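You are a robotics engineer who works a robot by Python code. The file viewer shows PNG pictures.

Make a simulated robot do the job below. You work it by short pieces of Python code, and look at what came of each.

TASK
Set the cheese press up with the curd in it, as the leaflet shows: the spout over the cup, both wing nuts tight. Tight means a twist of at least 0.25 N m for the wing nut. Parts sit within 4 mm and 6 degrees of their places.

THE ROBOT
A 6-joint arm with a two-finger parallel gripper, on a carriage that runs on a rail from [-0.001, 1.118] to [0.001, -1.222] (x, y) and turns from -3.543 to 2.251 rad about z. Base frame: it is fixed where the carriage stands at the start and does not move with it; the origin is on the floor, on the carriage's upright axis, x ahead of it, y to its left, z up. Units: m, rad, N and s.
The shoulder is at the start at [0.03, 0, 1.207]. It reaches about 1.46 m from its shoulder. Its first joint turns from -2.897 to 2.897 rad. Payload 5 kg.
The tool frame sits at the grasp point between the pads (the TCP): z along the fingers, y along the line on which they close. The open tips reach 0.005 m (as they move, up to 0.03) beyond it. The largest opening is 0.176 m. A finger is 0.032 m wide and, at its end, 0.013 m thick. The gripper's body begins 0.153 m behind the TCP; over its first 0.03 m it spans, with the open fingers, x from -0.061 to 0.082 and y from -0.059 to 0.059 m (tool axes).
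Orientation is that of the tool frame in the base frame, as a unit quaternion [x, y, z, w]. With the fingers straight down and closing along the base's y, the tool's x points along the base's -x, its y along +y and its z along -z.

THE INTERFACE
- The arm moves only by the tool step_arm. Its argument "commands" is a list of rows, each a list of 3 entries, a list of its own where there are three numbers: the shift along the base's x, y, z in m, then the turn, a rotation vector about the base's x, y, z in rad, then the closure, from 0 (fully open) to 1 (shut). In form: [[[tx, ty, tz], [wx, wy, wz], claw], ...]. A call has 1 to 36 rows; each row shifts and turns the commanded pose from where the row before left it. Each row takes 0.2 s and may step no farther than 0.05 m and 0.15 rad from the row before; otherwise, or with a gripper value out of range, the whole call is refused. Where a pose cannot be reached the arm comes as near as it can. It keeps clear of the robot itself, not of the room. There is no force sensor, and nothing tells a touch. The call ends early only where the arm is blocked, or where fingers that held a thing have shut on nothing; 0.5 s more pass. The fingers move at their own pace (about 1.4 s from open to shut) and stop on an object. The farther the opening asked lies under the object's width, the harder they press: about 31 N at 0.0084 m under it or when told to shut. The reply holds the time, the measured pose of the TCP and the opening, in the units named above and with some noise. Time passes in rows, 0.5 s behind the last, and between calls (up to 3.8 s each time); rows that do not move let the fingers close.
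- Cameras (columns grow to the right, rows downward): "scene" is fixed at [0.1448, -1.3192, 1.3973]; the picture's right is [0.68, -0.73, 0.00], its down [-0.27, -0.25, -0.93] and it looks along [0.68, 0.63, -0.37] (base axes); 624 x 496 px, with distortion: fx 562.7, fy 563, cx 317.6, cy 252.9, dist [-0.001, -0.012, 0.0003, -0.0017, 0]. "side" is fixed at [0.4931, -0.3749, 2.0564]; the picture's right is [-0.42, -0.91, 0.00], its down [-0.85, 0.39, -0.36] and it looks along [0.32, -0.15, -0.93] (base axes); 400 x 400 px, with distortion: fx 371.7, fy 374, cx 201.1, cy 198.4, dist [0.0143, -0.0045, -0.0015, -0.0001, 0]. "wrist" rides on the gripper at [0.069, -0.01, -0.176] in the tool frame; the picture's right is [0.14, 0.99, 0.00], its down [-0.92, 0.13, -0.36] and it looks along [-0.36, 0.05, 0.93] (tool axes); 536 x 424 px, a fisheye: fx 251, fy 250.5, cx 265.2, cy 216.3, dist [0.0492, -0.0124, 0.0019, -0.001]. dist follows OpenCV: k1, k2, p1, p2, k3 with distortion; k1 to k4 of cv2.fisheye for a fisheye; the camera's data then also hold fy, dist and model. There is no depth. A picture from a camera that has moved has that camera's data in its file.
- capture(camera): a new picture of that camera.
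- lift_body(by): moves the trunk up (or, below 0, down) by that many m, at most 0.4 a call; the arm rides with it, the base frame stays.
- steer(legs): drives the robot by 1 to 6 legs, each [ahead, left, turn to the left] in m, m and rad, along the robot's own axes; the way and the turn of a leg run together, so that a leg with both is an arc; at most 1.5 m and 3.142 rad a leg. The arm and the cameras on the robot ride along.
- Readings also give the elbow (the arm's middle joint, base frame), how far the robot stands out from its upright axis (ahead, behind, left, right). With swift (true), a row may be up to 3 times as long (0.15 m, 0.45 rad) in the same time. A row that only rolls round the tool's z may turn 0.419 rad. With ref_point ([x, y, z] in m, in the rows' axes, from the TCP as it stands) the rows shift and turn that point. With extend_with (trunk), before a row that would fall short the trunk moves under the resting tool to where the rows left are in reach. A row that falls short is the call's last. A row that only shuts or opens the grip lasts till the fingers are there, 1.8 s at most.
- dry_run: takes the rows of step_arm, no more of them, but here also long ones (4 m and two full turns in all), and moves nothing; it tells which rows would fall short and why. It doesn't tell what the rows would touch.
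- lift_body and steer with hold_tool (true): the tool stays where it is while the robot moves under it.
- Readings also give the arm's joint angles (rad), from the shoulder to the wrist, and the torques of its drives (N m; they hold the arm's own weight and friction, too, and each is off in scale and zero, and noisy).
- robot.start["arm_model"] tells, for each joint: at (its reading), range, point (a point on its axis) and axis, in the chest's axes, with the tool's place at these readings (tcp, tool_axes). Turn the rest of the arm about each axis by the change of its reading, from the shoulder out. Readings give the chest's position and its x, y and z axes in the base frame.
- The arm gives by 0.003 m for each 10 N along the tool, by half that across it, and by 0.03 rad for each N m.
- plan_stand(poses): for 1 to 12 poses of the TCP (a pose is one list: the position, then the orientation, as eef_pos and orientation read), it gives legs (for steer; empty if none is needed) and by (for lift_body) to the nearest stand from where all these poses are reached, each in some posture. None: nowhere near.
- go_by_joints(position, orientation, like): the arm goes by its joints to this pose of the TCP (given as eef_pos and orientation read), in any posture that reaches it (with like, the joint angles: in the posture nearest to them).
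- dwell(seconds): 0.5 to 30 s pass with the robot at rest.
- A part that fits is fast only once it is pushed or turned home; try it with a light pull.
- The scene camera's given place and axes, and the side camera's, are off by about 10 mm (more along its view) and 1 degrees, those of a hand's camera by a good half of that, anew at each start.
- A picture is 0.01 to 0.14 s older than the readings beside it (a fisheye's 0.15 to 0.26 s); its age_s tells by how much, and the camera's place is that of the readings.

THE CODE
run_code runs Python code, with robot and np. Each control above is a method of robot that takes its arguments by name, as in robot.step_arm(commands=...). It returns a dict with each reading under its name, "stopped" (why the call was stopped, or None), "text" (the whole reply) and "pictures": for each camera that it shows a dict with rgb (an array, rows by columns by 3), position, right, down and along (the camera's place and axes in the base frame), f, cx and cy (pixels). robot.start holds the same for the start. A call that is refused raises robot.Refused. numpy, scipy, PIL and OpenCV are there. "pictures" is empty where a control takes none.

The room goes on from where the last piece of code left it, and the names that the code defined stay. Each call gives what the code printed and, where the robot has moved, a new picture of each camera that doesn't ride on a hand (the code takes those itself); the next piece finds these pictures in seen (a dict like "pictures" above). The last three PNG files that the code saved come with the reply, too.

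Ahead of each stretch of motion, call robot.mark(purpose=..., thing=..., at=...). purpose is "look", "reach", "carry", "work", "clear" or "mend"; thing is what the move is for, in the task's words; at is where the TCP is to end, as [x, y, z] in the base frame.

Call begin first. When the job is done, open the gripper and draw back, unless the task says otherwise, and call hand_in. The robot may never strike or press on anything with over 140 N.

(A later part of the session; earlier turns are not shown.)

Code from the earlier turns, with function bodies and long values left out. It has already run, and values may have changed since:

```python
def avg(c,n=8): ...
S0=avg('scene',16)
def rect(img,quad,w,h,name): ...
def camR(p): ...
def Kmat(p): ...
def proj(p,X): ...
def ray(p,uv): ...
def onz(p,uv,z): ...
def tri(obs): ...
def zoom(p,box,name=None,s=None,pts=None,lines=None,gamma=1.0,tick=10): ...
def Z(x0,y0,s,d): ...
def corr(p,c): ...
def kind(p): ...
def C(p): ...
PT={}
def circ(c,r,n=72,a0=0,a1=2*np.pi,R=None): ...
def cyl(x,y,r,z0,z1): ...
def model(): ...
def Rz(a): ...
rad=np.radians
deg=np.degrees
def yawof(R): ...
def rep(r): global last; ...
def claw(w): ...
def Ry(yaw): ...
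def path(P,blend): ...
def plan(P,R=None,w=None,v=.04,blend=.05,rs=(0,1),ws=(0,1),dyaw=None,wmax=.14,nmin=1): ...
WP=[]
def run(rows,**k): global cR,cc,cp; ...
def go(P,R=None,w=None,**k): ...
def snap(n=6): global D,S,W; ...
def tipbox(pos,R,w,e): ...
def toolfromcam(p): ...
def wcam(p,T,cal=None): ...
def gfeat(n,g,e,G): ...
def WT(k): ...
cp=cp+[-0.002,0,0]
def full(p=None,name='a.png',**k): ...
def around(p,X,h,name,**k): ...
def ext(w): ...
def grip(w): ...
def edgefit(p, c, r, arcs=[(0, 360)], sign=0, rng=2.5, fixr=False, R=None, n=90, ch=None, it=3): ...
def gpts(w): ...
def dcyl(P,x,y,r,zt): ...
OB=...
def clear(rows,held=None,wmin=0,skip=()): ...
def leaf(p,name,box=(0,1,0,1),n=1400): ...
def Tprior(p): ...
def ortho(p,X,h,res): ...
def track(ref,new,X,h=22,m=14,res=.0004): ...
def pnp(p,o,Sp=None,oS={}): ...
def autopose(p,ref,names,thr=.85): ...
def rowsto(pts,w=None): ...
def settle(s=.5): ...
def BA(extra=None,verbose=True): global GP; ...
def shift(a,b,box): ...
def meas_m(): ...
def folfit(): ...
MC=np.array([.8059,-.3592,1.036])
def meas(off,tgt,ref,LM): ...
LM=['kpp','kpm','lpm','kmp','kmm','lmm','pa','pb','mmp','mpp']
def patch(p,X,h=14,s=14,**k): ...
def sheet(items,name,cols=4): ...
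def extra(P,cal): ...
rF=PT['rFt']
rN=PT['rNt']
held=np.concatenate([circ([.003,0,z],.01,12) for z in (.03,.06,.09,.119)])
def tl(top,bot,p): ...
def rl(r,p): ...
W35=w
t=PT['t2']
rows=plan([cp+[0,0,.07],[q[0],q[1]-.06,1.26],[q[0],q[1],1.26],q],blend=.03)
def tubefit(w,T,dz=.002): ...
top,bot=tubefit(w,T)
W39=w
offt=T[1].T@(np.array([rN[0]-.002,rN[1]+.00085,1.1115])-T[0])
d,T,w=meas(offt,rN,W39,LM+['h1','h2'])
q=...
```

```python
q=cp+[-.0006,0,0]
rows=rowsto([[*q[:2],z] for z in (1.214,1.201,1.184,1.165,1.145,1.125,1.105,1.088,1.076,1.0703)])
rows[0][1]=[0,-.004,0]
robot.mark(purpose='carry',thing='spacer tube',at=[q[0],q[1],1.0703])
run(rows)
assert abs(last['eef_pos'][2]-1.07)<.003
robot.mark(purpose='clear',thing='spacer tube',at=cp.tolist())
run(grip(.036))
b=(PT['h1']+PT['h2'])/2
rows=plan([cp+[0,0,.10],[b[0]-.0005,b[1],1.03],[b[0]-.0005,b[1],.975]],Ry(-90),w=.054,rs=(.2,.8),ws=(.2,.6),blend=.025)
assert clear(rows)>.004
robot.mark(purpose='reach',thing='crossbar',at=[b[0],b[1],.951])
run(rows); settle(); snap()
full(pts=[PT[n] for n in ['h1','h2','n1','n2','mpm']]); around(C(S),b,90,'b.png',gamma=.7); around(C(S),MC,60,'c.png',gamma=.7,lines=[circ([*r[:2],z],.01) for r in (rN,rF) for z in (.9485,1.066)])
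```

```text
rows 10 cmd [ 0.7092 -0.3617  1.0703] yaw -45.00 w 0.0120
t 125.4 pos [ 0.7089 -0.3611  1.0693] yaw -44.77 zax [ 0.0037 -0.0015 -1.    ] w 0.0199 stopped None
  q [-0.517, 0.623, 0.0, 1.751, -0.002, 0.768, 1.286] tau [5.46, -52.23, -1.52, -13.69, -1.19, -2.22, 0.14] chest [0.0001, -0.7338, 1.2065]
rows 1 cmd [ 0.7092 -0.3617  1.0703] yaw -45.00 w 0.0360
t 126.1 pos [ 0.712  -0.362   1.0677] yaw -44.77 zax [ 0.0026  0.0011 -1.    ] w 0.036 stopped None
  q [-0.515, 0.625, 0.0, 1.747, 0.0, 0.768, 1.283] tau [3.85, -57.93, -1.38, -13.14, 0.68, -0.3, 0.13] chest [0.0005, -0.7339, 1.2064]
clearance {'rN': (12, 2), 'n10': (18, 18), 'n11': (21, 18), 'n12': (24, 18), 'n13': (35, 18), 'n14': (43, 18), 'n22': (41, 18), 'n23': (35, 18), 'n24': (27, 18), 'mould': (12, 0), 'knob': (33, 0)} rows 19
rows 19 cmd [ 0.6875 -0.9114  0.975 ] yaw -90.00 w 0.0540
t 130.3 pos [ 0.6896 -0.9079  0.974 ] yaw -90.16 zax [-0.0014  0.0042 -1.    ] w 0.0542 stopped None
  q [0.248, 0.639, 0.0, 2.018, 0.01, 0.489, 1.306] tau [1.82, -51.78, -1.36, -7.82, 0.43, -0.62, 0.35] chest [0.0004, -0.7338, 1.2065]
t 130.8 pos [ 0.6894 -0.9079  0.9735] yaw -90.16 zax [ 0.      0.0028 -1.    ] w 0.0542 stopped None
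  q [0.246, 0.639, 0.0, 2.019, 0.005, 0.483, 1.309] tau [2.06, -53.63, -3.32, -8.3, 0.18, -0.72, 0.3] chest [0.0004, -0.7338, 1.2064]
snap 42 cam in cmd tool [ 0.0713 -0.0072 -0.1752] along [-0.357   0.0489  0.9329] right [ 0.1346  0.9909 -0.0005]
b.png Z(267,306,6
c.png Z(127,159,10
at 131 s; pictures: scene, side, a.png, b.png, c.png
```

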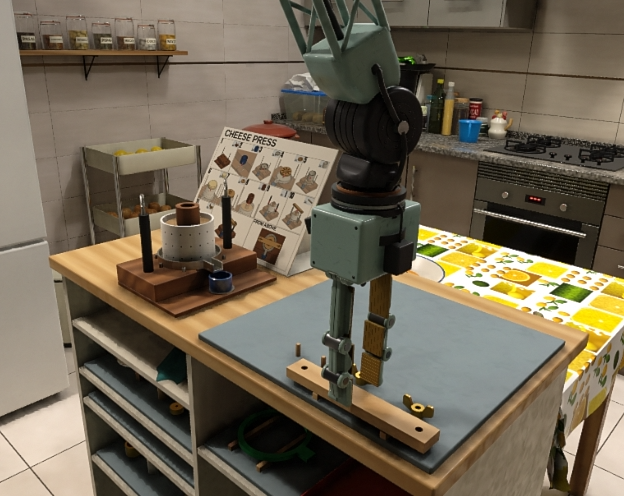

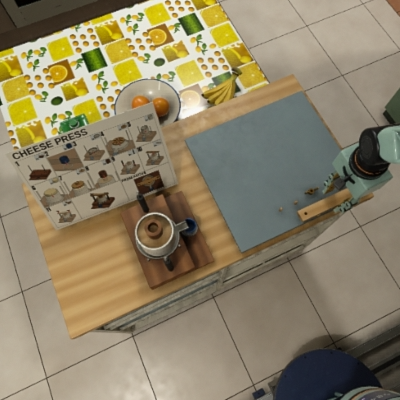

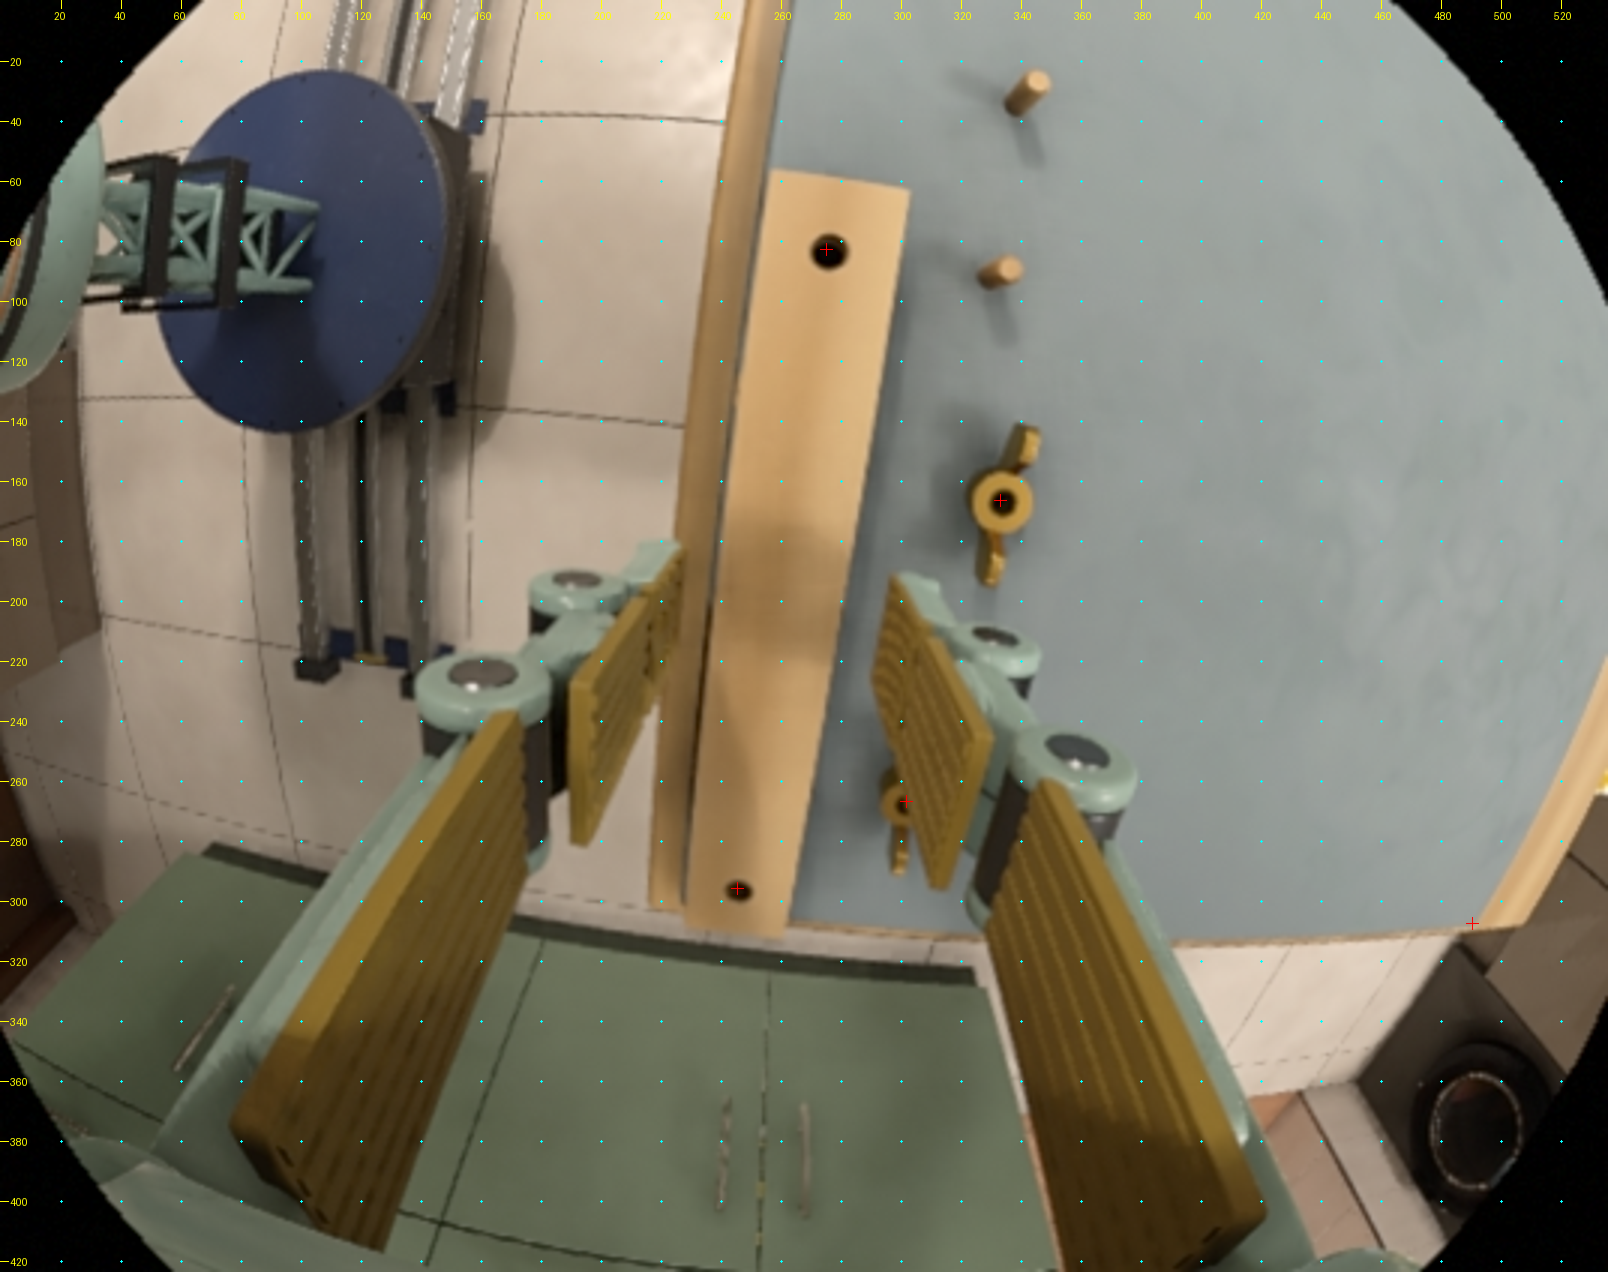

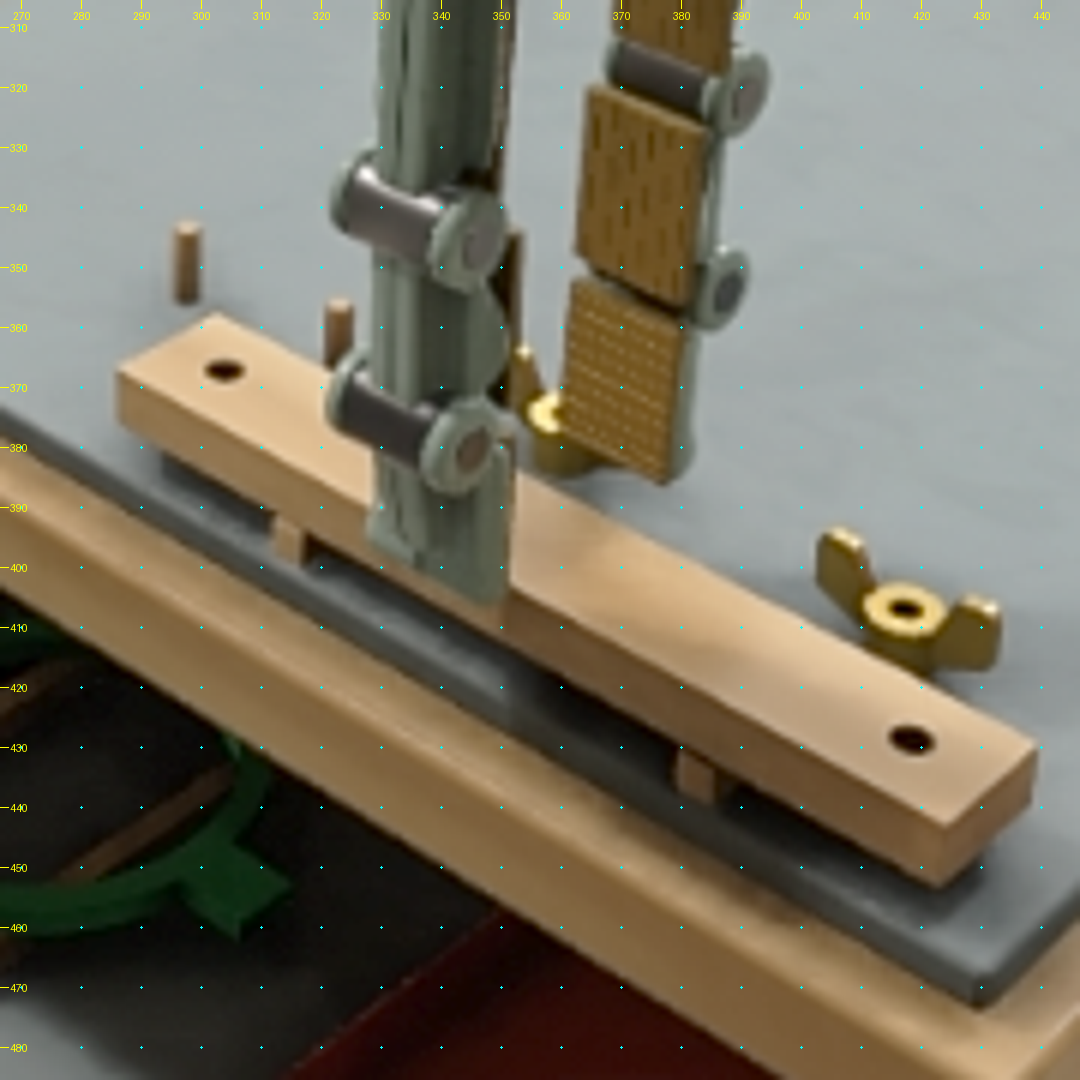

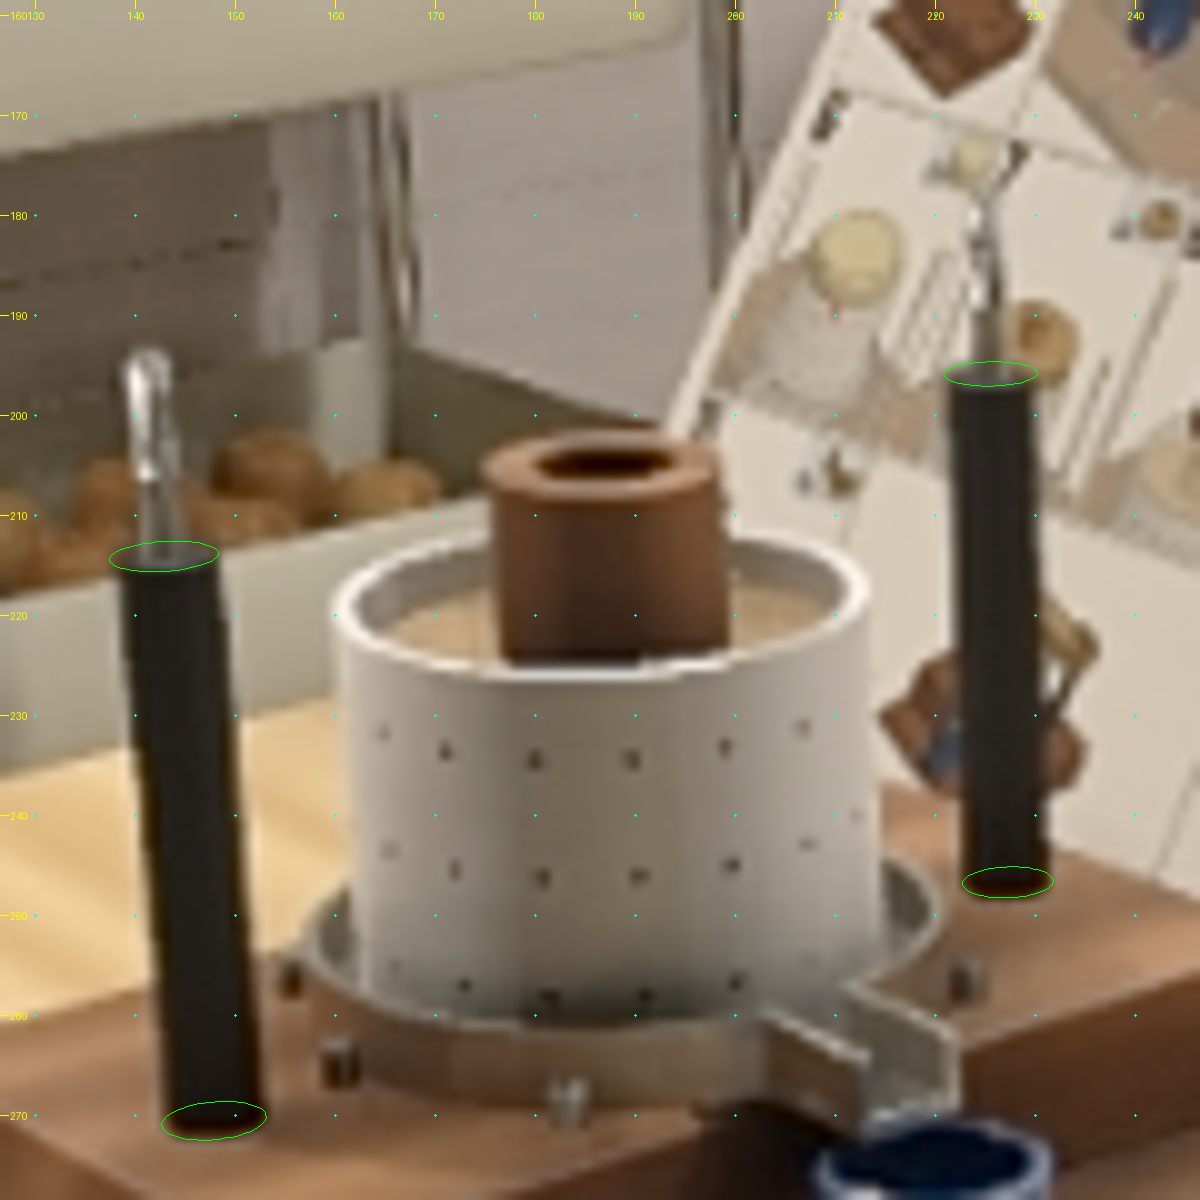

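```python
w=wcam(W,Tprior(W)); o={}
for n,r in (('h1',.0048),('h2',.0048),('n1',.004)):
    c_,r_,e=edgefit(w,PT[n],r,sign=1); o[n]=proj(w,c_)[0]
T=pnp(W,o); w=W42=wcam(W,T)
print('bar thickness', [onz(C(S),Z(267,306,6,{0:(943,826)})[0],.9362)], )
for z in (.920,.922,.924): print(z,(proj(C(S),[*onz(C(S),Z(267,306,6,{0:(943,826)})[0],.9362)[:2],z])[0]+.5-[267,306])*6)
g=cp+(b-T[0]); g[2]=cp[2]+(.9235+.030-T[0][2]); print(g)
robot.mark(purpose='reach',thing='crossbar',at=g.tolist())
run(plan(g,v=.015)+grip(.027)); snap()
full(pts=[PT[n] for n in ['h1','h2','n1','n2','mpm']]); around(C(S),b,90,'b.png',gamma=.7)
def nutl(c,ang):
    u=np.array([np.cos(rad(ang)),np.sin(rad(ang)),0]); z=np.array([0,0,1.]); b0=c-[0,0,.0125]
    prof=[(.009,.002),(.02,.008),(.025,.014),(.025,.024),(.019,.026),(.015,.022),(.009,.0125)]
    return [circ(c,.009),circ(b0,.009)]+[[b0+s*u*a+z*h for a,h in prof] for s in (1,-1)]
W18=wcam(WP[18][0],Tprior(WP[18][0]))
sheet([patch(p,PT[n],h=32 if p['model']=='fisheye' else 16 if p['f']>500 else 8,s=6 if p['model']=='fisheye' else 12 if p['f']>500 else 24,lines=nutl(PT[n],90),gamma=.7) for n in ('n1','n2') for p in (C(S0),WT(1),W18,W42)],'c.png')
```

```text
pnp T [ 0.6891 -0.9083  0.9735] yaw -90.16 zax [-0.0001  0.0022 -1.    ] -prior [-0.5  0.1 -0.3  0.1  0.2  0.4] -cmd [ 1.6  3.1 -1.5] {'h1': [-0.0, -0.0], 'h2': [0.1, -0.0], 'n1': [-0.1, -0.0]}
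bar thickness [array([ 0.6698, -1.031 ,  0.9362])]
0.92 [935.5174 890.6674]
0.922 [936.4348 882.7434]
0.924 [937.354  874.8027]
[ 0.6864 -0.9145  0.955 ]
rows 4 cmd [ 0.6864 -0.9145  0.955 ] yaw -90.00 w 0.0270
t 132.3 pos [ 0.6879 -0.9122  0.9533] yaw -90.16 zax [ 0.      0.0028 -1.    ] w 0.036 stopped None
  q [0.253, 0.665, 0.0, 2.026, 0.007, 0.452, 1.302] tau [4.71, -55.49, -2.67, -6.35, 0.19, -0.86, 0.58] chest [0.0005, -0.7339, 1.2064]
snap 43 cam in cmd tool [ 0.0708 -0.008  -0.1754] along [-0.3565  0.0476  0.9331] right [0.1342 0.991  0.0008]
b.png Z(267,306,6
at 132 s; pictures: scene, side, a.png, b.png, c.png
```

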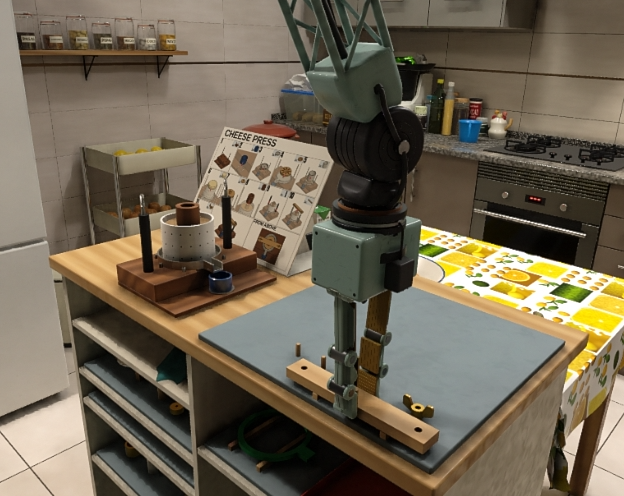

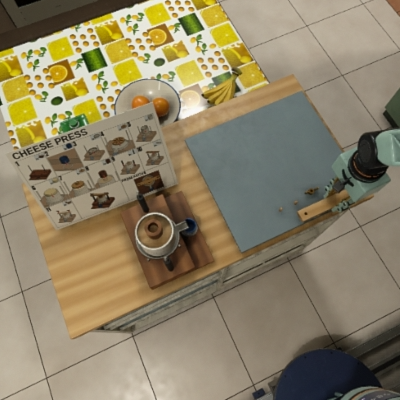

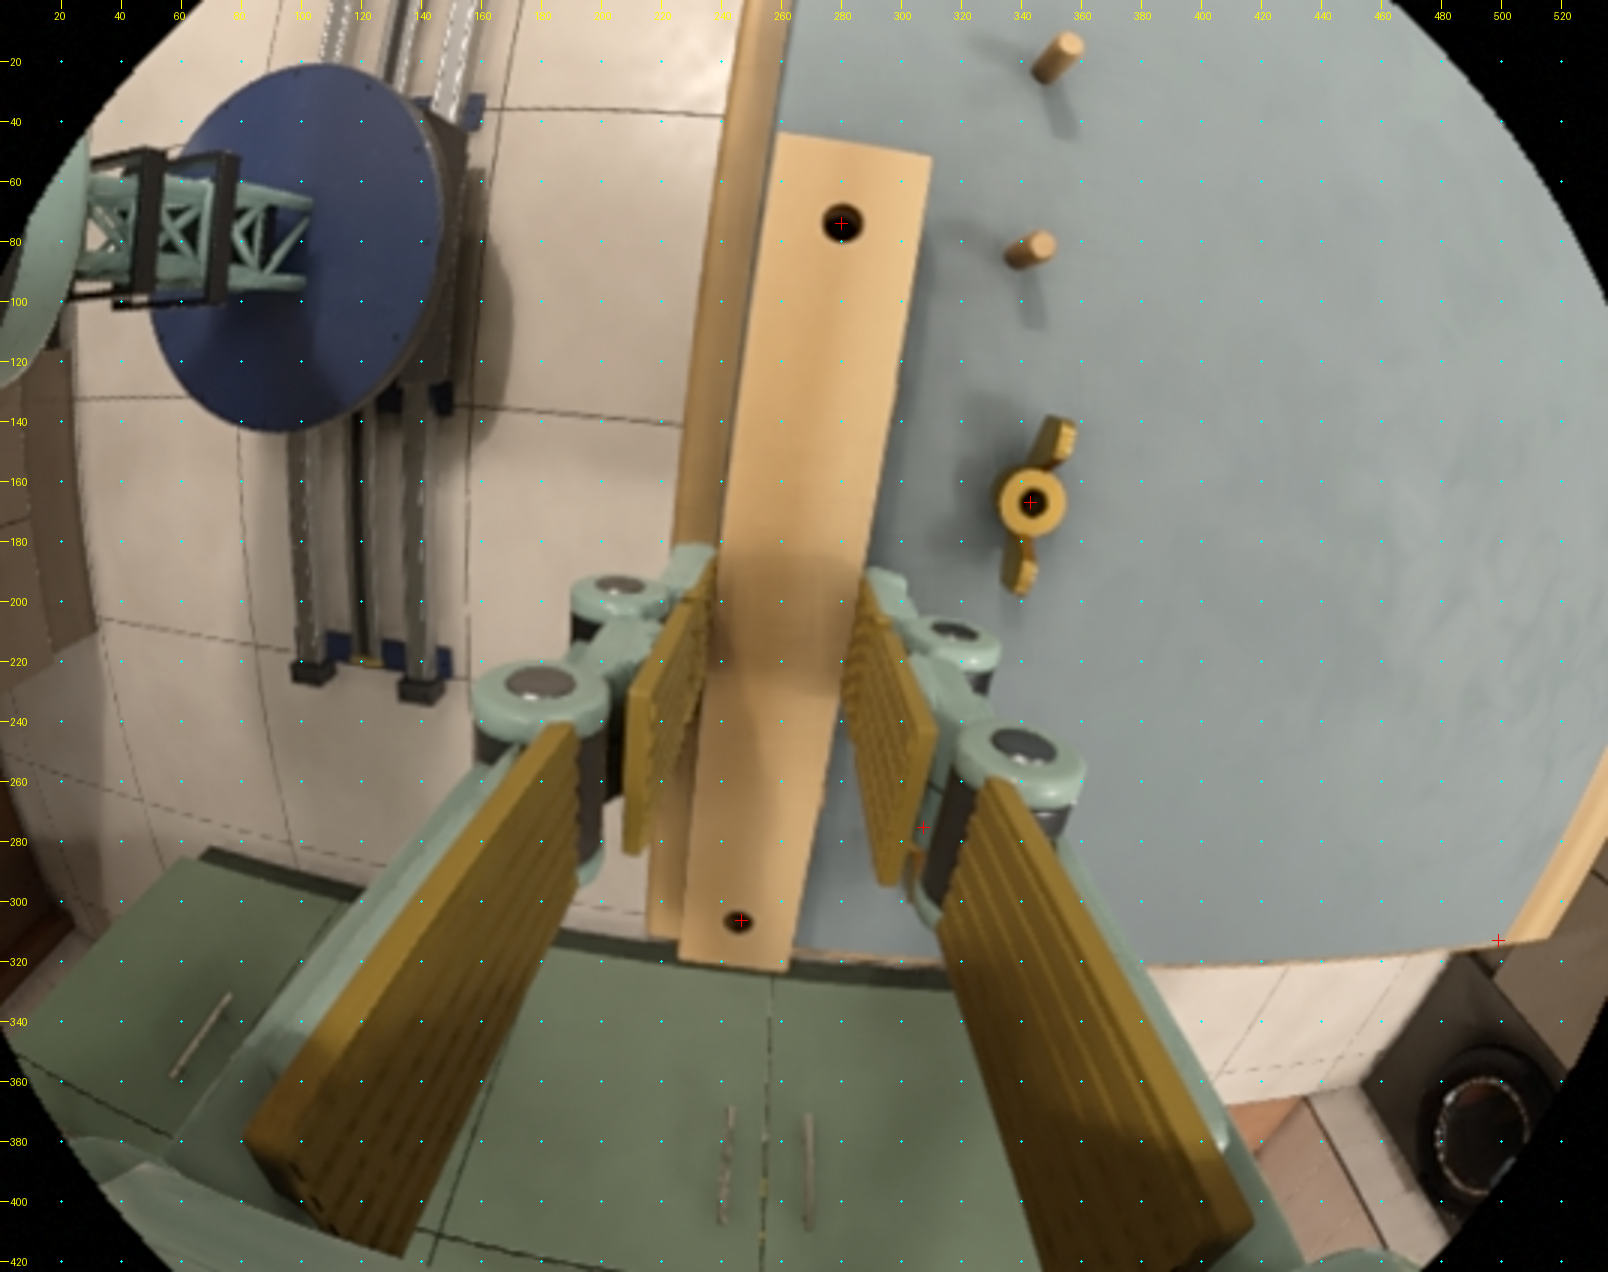

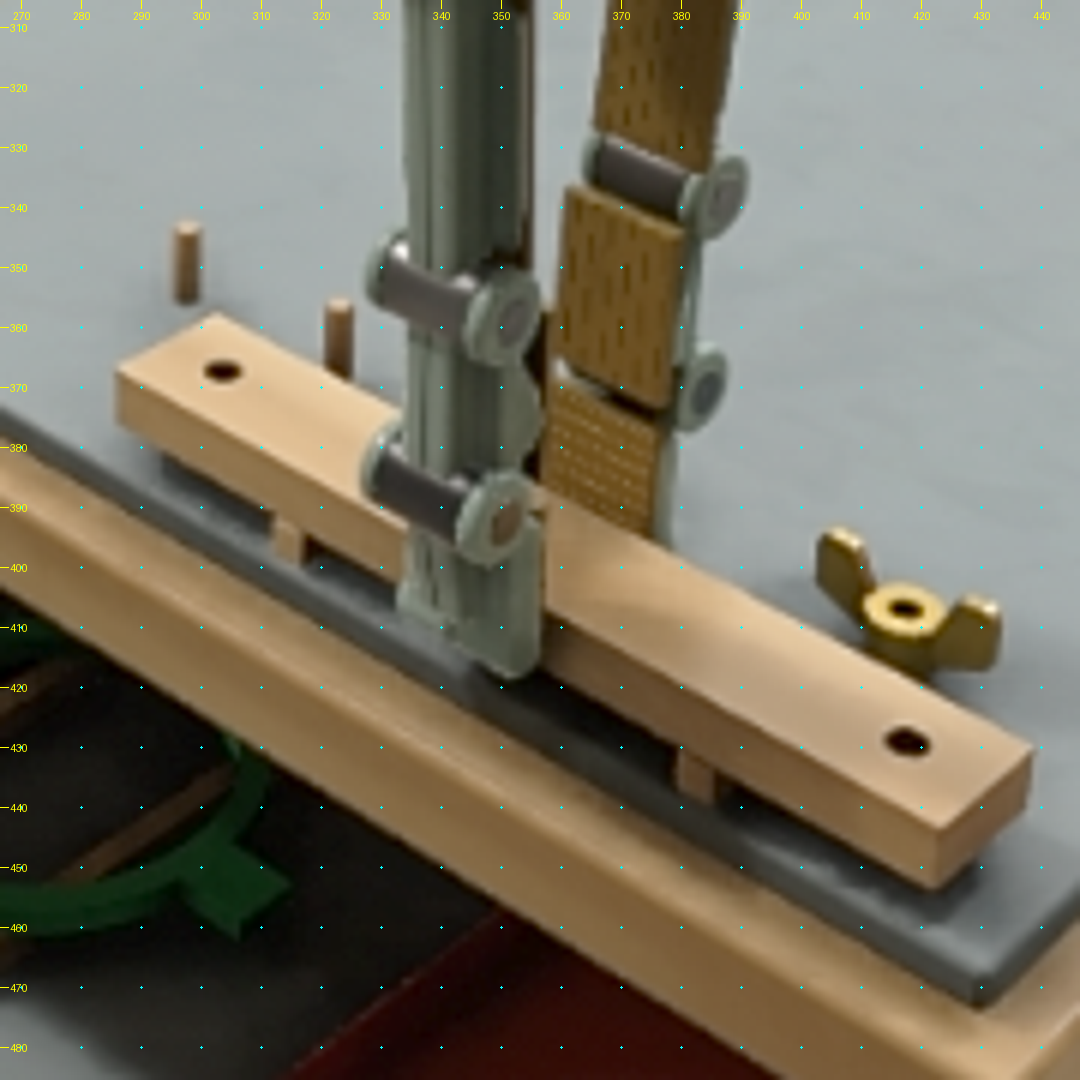

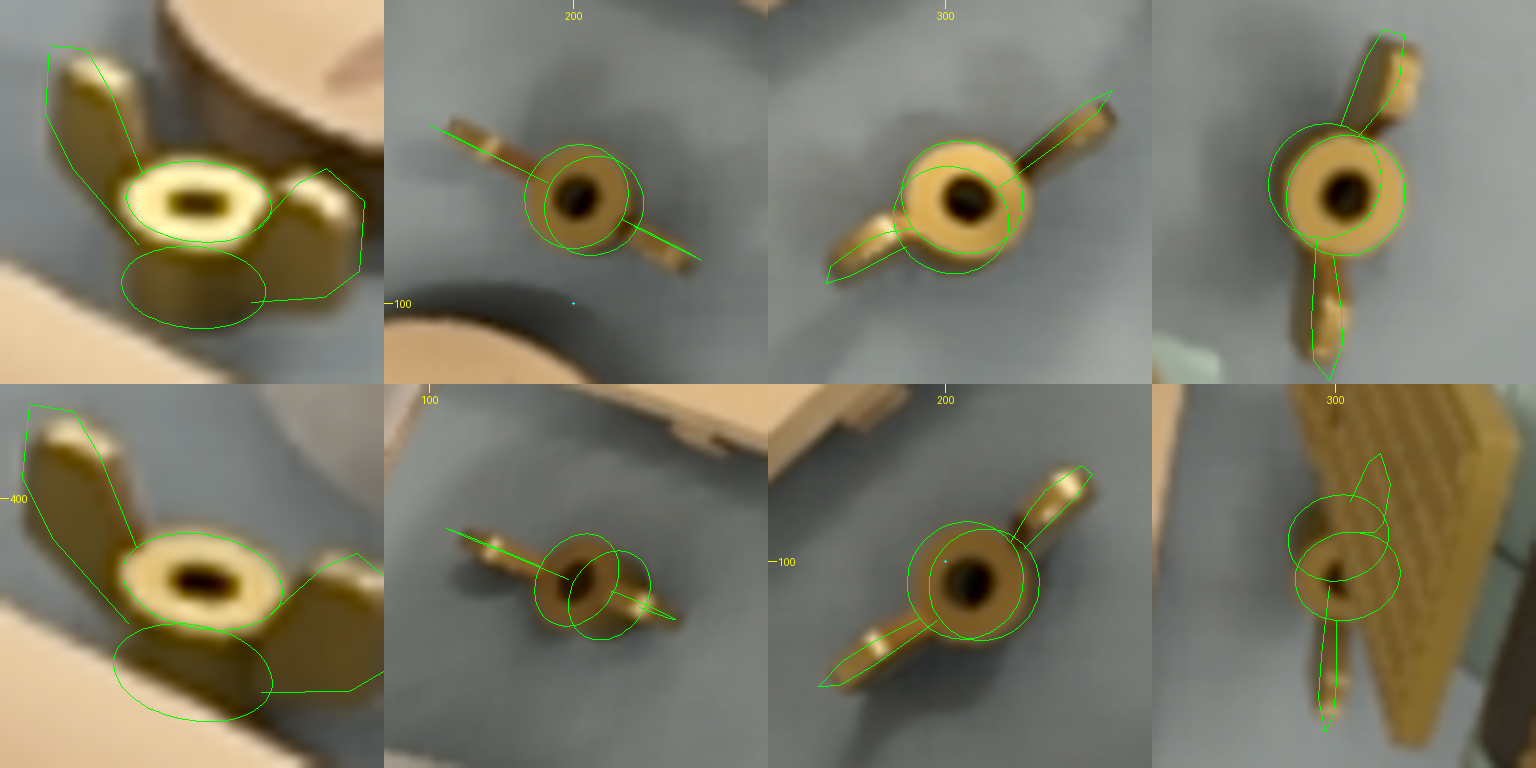

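```python
held=np.array([[x,y,.0325] for x in np.linspace(-.12,.12,41) for y in (-.018,0,.018)])
m=(rN+rF)/2; q=np.array([m[0]-.0003,m[1]-.001,1.1465])
rows=plan([cp+[0,0,.06],[q[0]-.01,q[1]-.08,1.175],[q[0],q[1],1.175],q],Ry(0),rs=(.1,.85),blend=.03)
assert clear(rows,held,.036)>.004
robot.mark(purpose='carry',thing='crossbar',at=[q[0],q[1],1.0995])
run(rows); settle(); snap(12)
LM2=['kpp','kpm','lpm','kmp','kmm','lmm','pa','pd','pc','mmp','mpp']
T=autopose(W,W35,LM2); w=wcam(W,T)
hs=[edgefit(w,T[0]+T[1]@[s*.1,0,.0173],.0048,sign=1,rng=4) for s in (1,-1)]; print(hs)
L=[circ(h[0],.0048) for h in hs]+[circ(h[0]-[0,0,.015],.0048) for h in hs]+[circ(rN,.003),circ(rF,.003)]
full(w,pts=[PT[n] for n in LM2+['rNt','rFt']]); sheet([patch(w,r,h=24,s=14,lines=L,gamma=.5) for r in (rN,rF)],'b.png')
def barl(h0,h1):
    u=(h1-h0)/np.linalg.norm(h1-h0); v=np.cross([0,0,1],u); c=np.array([h0-.02*u-.0182*v,h1+.02*u-.0182*v,h1+.02*u+.0182*v,h0-.02*u+.0182*v,h0-.02*u-.0182*v]); return [c,c-[0,0,.015]]
around(C(S),m,[65,35],'c.png',gamma=.7,lines=L[:2]+barl(hs[0][0],hs[1][0])+rl(rN,C(S))+rl(rF,C(S)),s=11)
```

```text
clearance {'rN': (9, 17), 'rF': (9, 17), 'n10': (22, 0), 'n11': (26, 0), 'n12': (28, 0), 'n13': (39, 0), 'n14': (40, 0), 'n20': (32, 0), 'n21': (32, 0), 'n22': (28, 0), 'n23': (32, 0), 'n24': (26, 0), 'knob': (48, 17)} rows 18
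rows 18 cmd [ 0.8067 -0.3604  1.1465] yaw -0.00 w 0.0270
t 136.4 pos [ 0.8066 -0.3623  1.1455] yaw 0.11 zax [-0.002 -0.002 -1.   ] w 0.036 stopped None
  q [-0.463, 0.672, 0.0, 1.456, -0.003, 1.018, 0.449] tau [3.17, -60.88, -2.63, -14.19, 0.2, -0.71, 0.49] chest [0.0005, -0.7341, 1.2065]
t 136.9 pos [ 0.8066 -0.3621  1.1455] yaw 0.11 zax [-0.002 -0.002 -1.   ] w 0.036 stopped None
  q [-0.463, 0.672, 0.0, 1.456, -0.003, 1.018, 0.449] tau [2.65, -62.06, -4.04, -13.76, 0.29, -0.68, 0.19] chest [0.0005, -0.7338, 1.2064]
snap 44 cam in cmd tool [ 0.0682 -0.0103 -0.1755] along [-0.3573  0.0472  0.9328] right [0.1403 0.9901 0.0037]
pnp T [ 0.807  -0.3618  1.1453] yaw 0.10 zax [-0.0011 -0.0026 -1.    ] -prior [ 0.1  0.1 -0.4  0.3 -0.3 -0.4] -cmd [ 0.3 -1.4 -1.2] {'kmp': [-0.2, 0.1], 'lmm': [0.3, -0.2], 'mmp': [-0.0, 0.1]}
[(array([ 0.7061, -0.3617,  1.1281]), np.float64(0.0048203357429405964), np.float64(0.12489484662308852)), (array([ 0.9066, -0.3619,  1.1279]), np.float64(0.004632577216569114), np.float64(0.06283429449891613))]
c.png Z(121,150,11
at 137 s; pictures: scene, side, a.png, b.png, c.png
```

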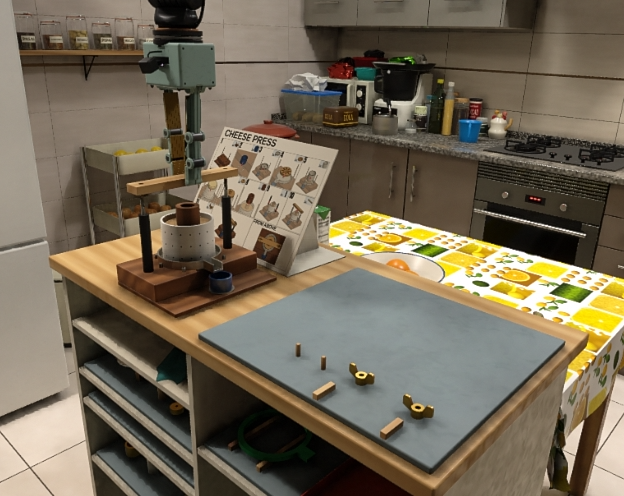

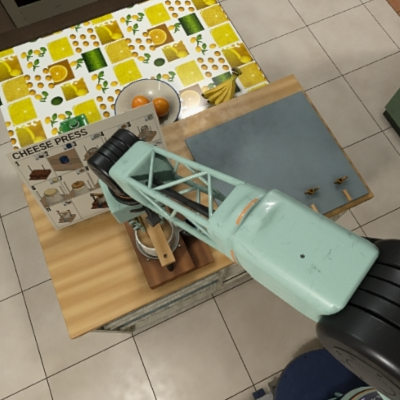

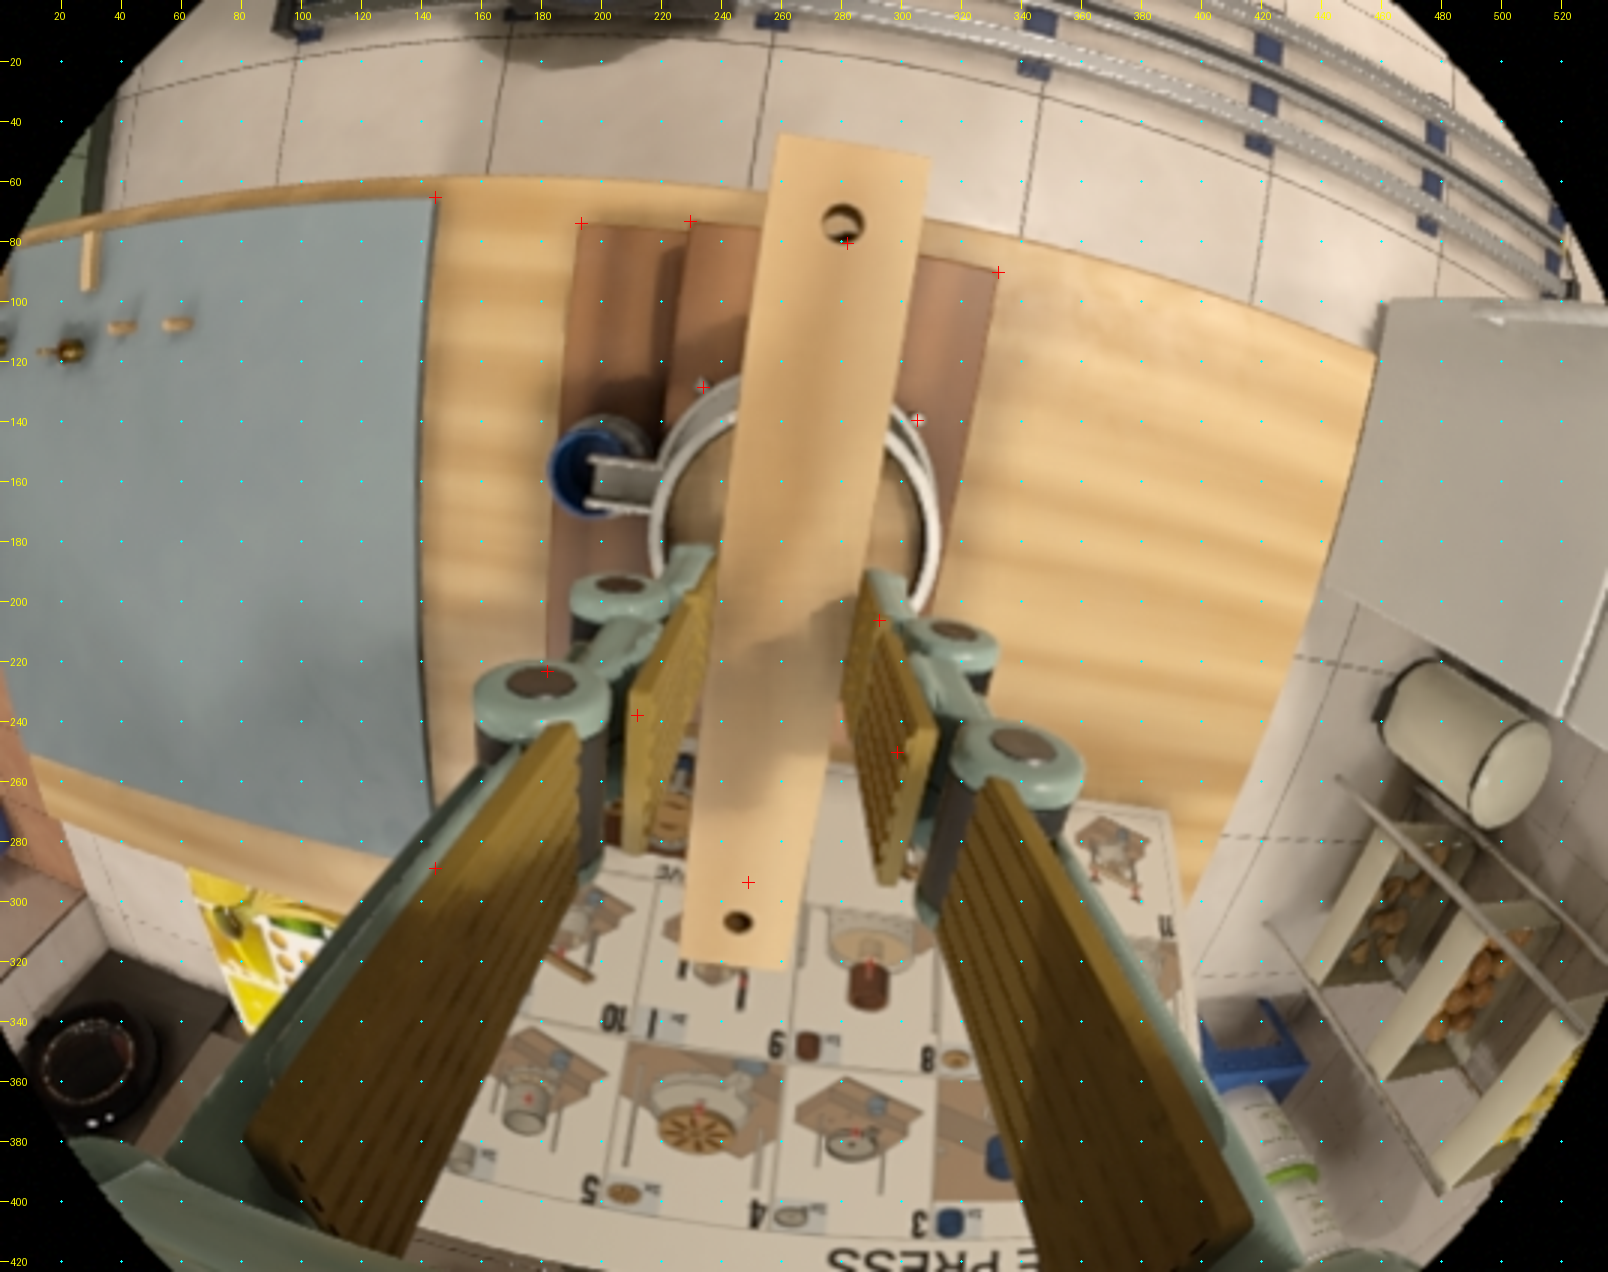

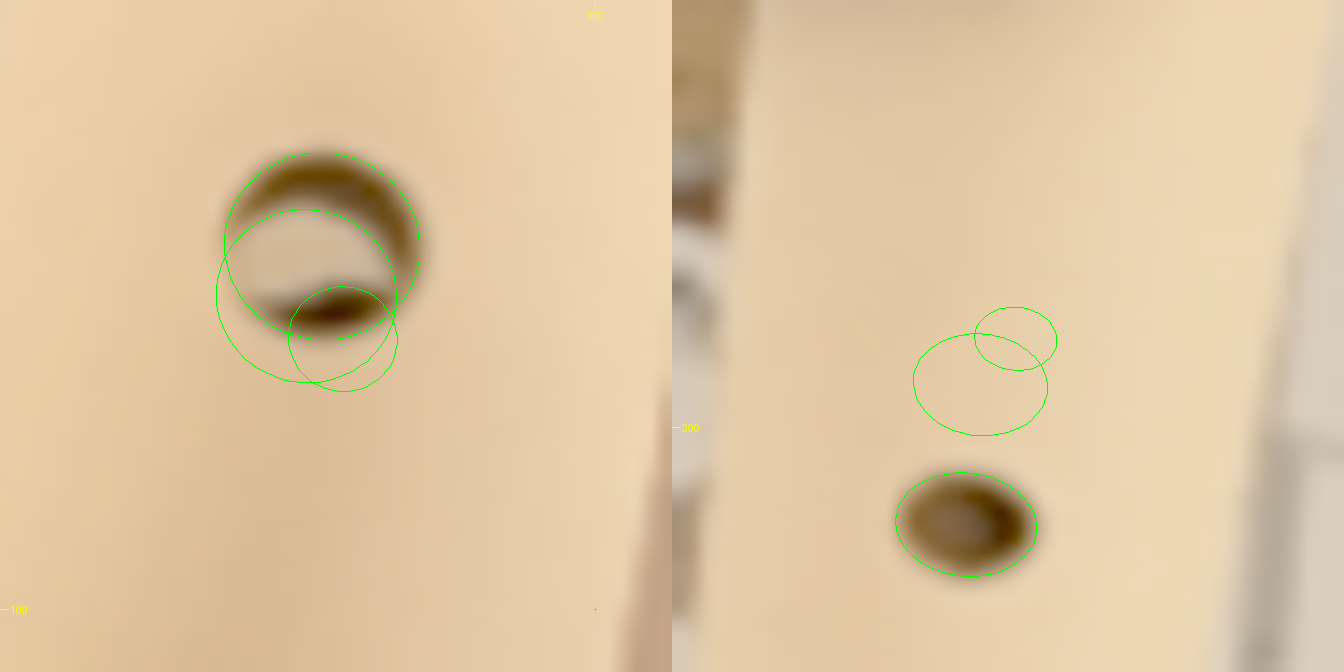

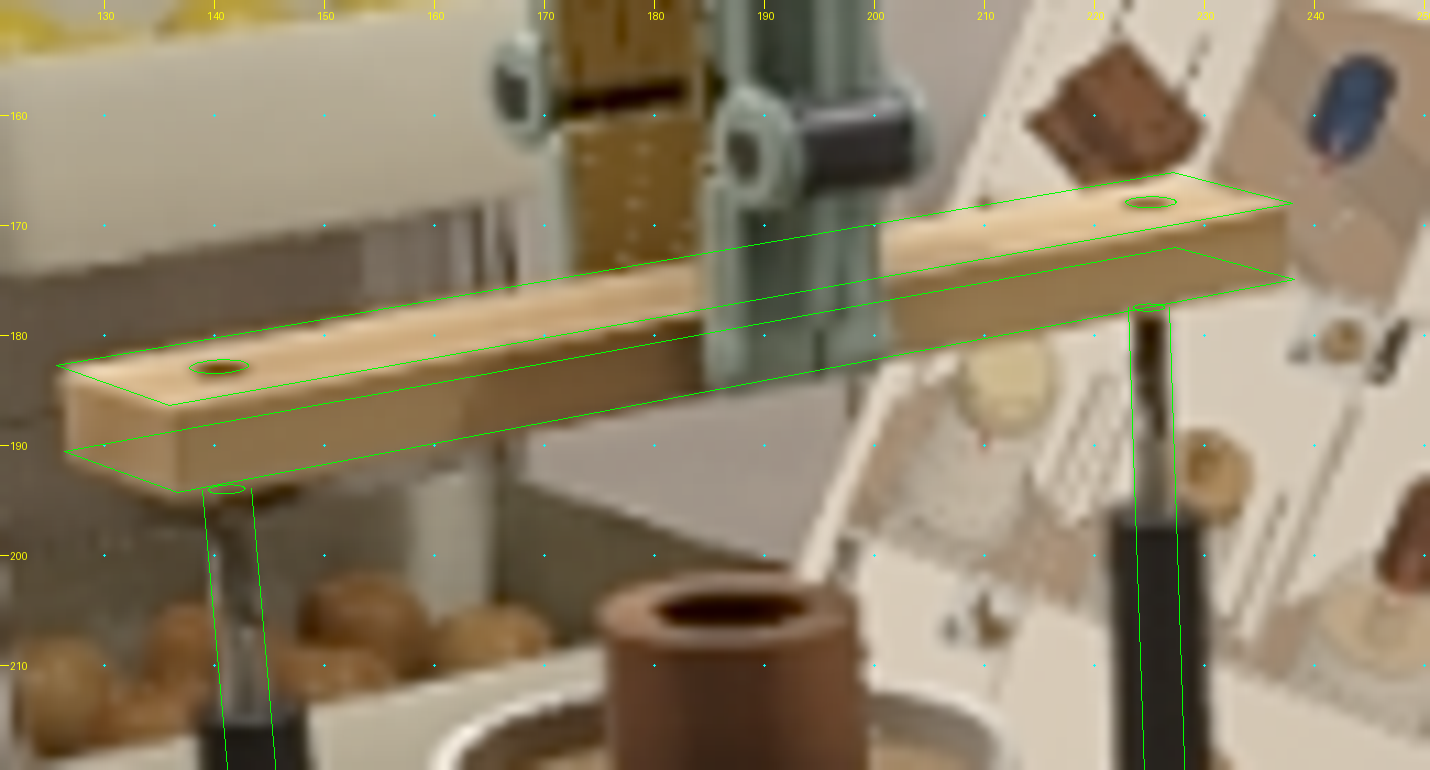

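```python
W44=w; offb=T[1].T@((hs[0][0]+hs[1][0])/2-[0,0,.015]-T[0])
robot.mark(purpose='carry',thing='crossbar',at=[m[0],m[1],1.0995])
run(rowsto([cp+[.0006,.0023,-.0035]]))
d,T,w=meas(offb,m,W44,['kmp','kmm','lmm','pa','pc','mmp','n1'])
if np.linalg.norm(d[:2])<.0015 and abs(deg(yawof(T[1]))-.05)<.3:
    q=cp+[d[0]*.8,d[1]*.8,0]
    run(rowsto([q-[0,0,.001],q-[0,0,.005],q-[0,0,.010]]))
    snap(); w=wcam(W,Tprior(W))
sheet([patch(w,r,h=24,s=14,gamma=.5) for r in (rN,rF)],'b.png')
around(C(S),m,[65,35],'c.png',gamma=.7,lines=barl(*[np.r_[r[:2],last['eef_pos'][2]-.0173] for r in (rN,rF)]),s=11)
```

```text
rows 1 cmd [ 0.8073 -0.3581  1.143 ] yaw -0.00 w 0.0270
t 137.5 pos [ 0.8064 -0.3573  1.1407] yaw 0.11 zax [-0.002 -0.004 -1.   ] w 0.036 stopped None
  q [-0.466, 0.677, 0.0, 1.45, -0.005, 1.018, 0.454] tau [2.27, -60.92, -0.69, -13.57, 0.27, -0.61, 0.51] chest [0.0004, -0.7339, 1.2064]
t 138.0 pos [ 0.8092 -0.3573  1.1399] yaw 0.11 zax [-0.002 -0.002 -1.   ] w 0.036 stopped None
  q [-0.466, 0.677, 0.0, 1.452, -0.003, 1.016, 0.452] tau [4.16, -62.38, -2.63, -12.92, -0.11, -0.86, 0.15] chest [0.0005, -0.7338, 1.2064]
snap 45 cam in cmd tool [ 0.0681 -0.0085 -0.1749] along [-0.3573  0.0464  0.9328] right [0.1405 0.9901 0.0045]
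pnp T [ 0.8083 -0.3579  1.1412] yaw 0.11 zax [-0.002  -0.0039 -1.    ] -prior [-0.4 -0.4  0.3 -0.6  0.6 -0.2] -cmd [ 1.   0.2 -1.8] {'kmp': [0.1, -0.0], 'kmm': [-0.1, -0.0], 'lmm': [-0.2, 0.1], 'pa': [0.1, -0.1], 'pc': [-0.1, 0.0], 'mmp': [0.1, -0.1], 'n1': [-0.0, -0.1]}
offset [-0.0006 -0.0015 -0.0026]
c.png Z(121,150,11
at 138 s; pictures: scene, side, b.png, c.png
```

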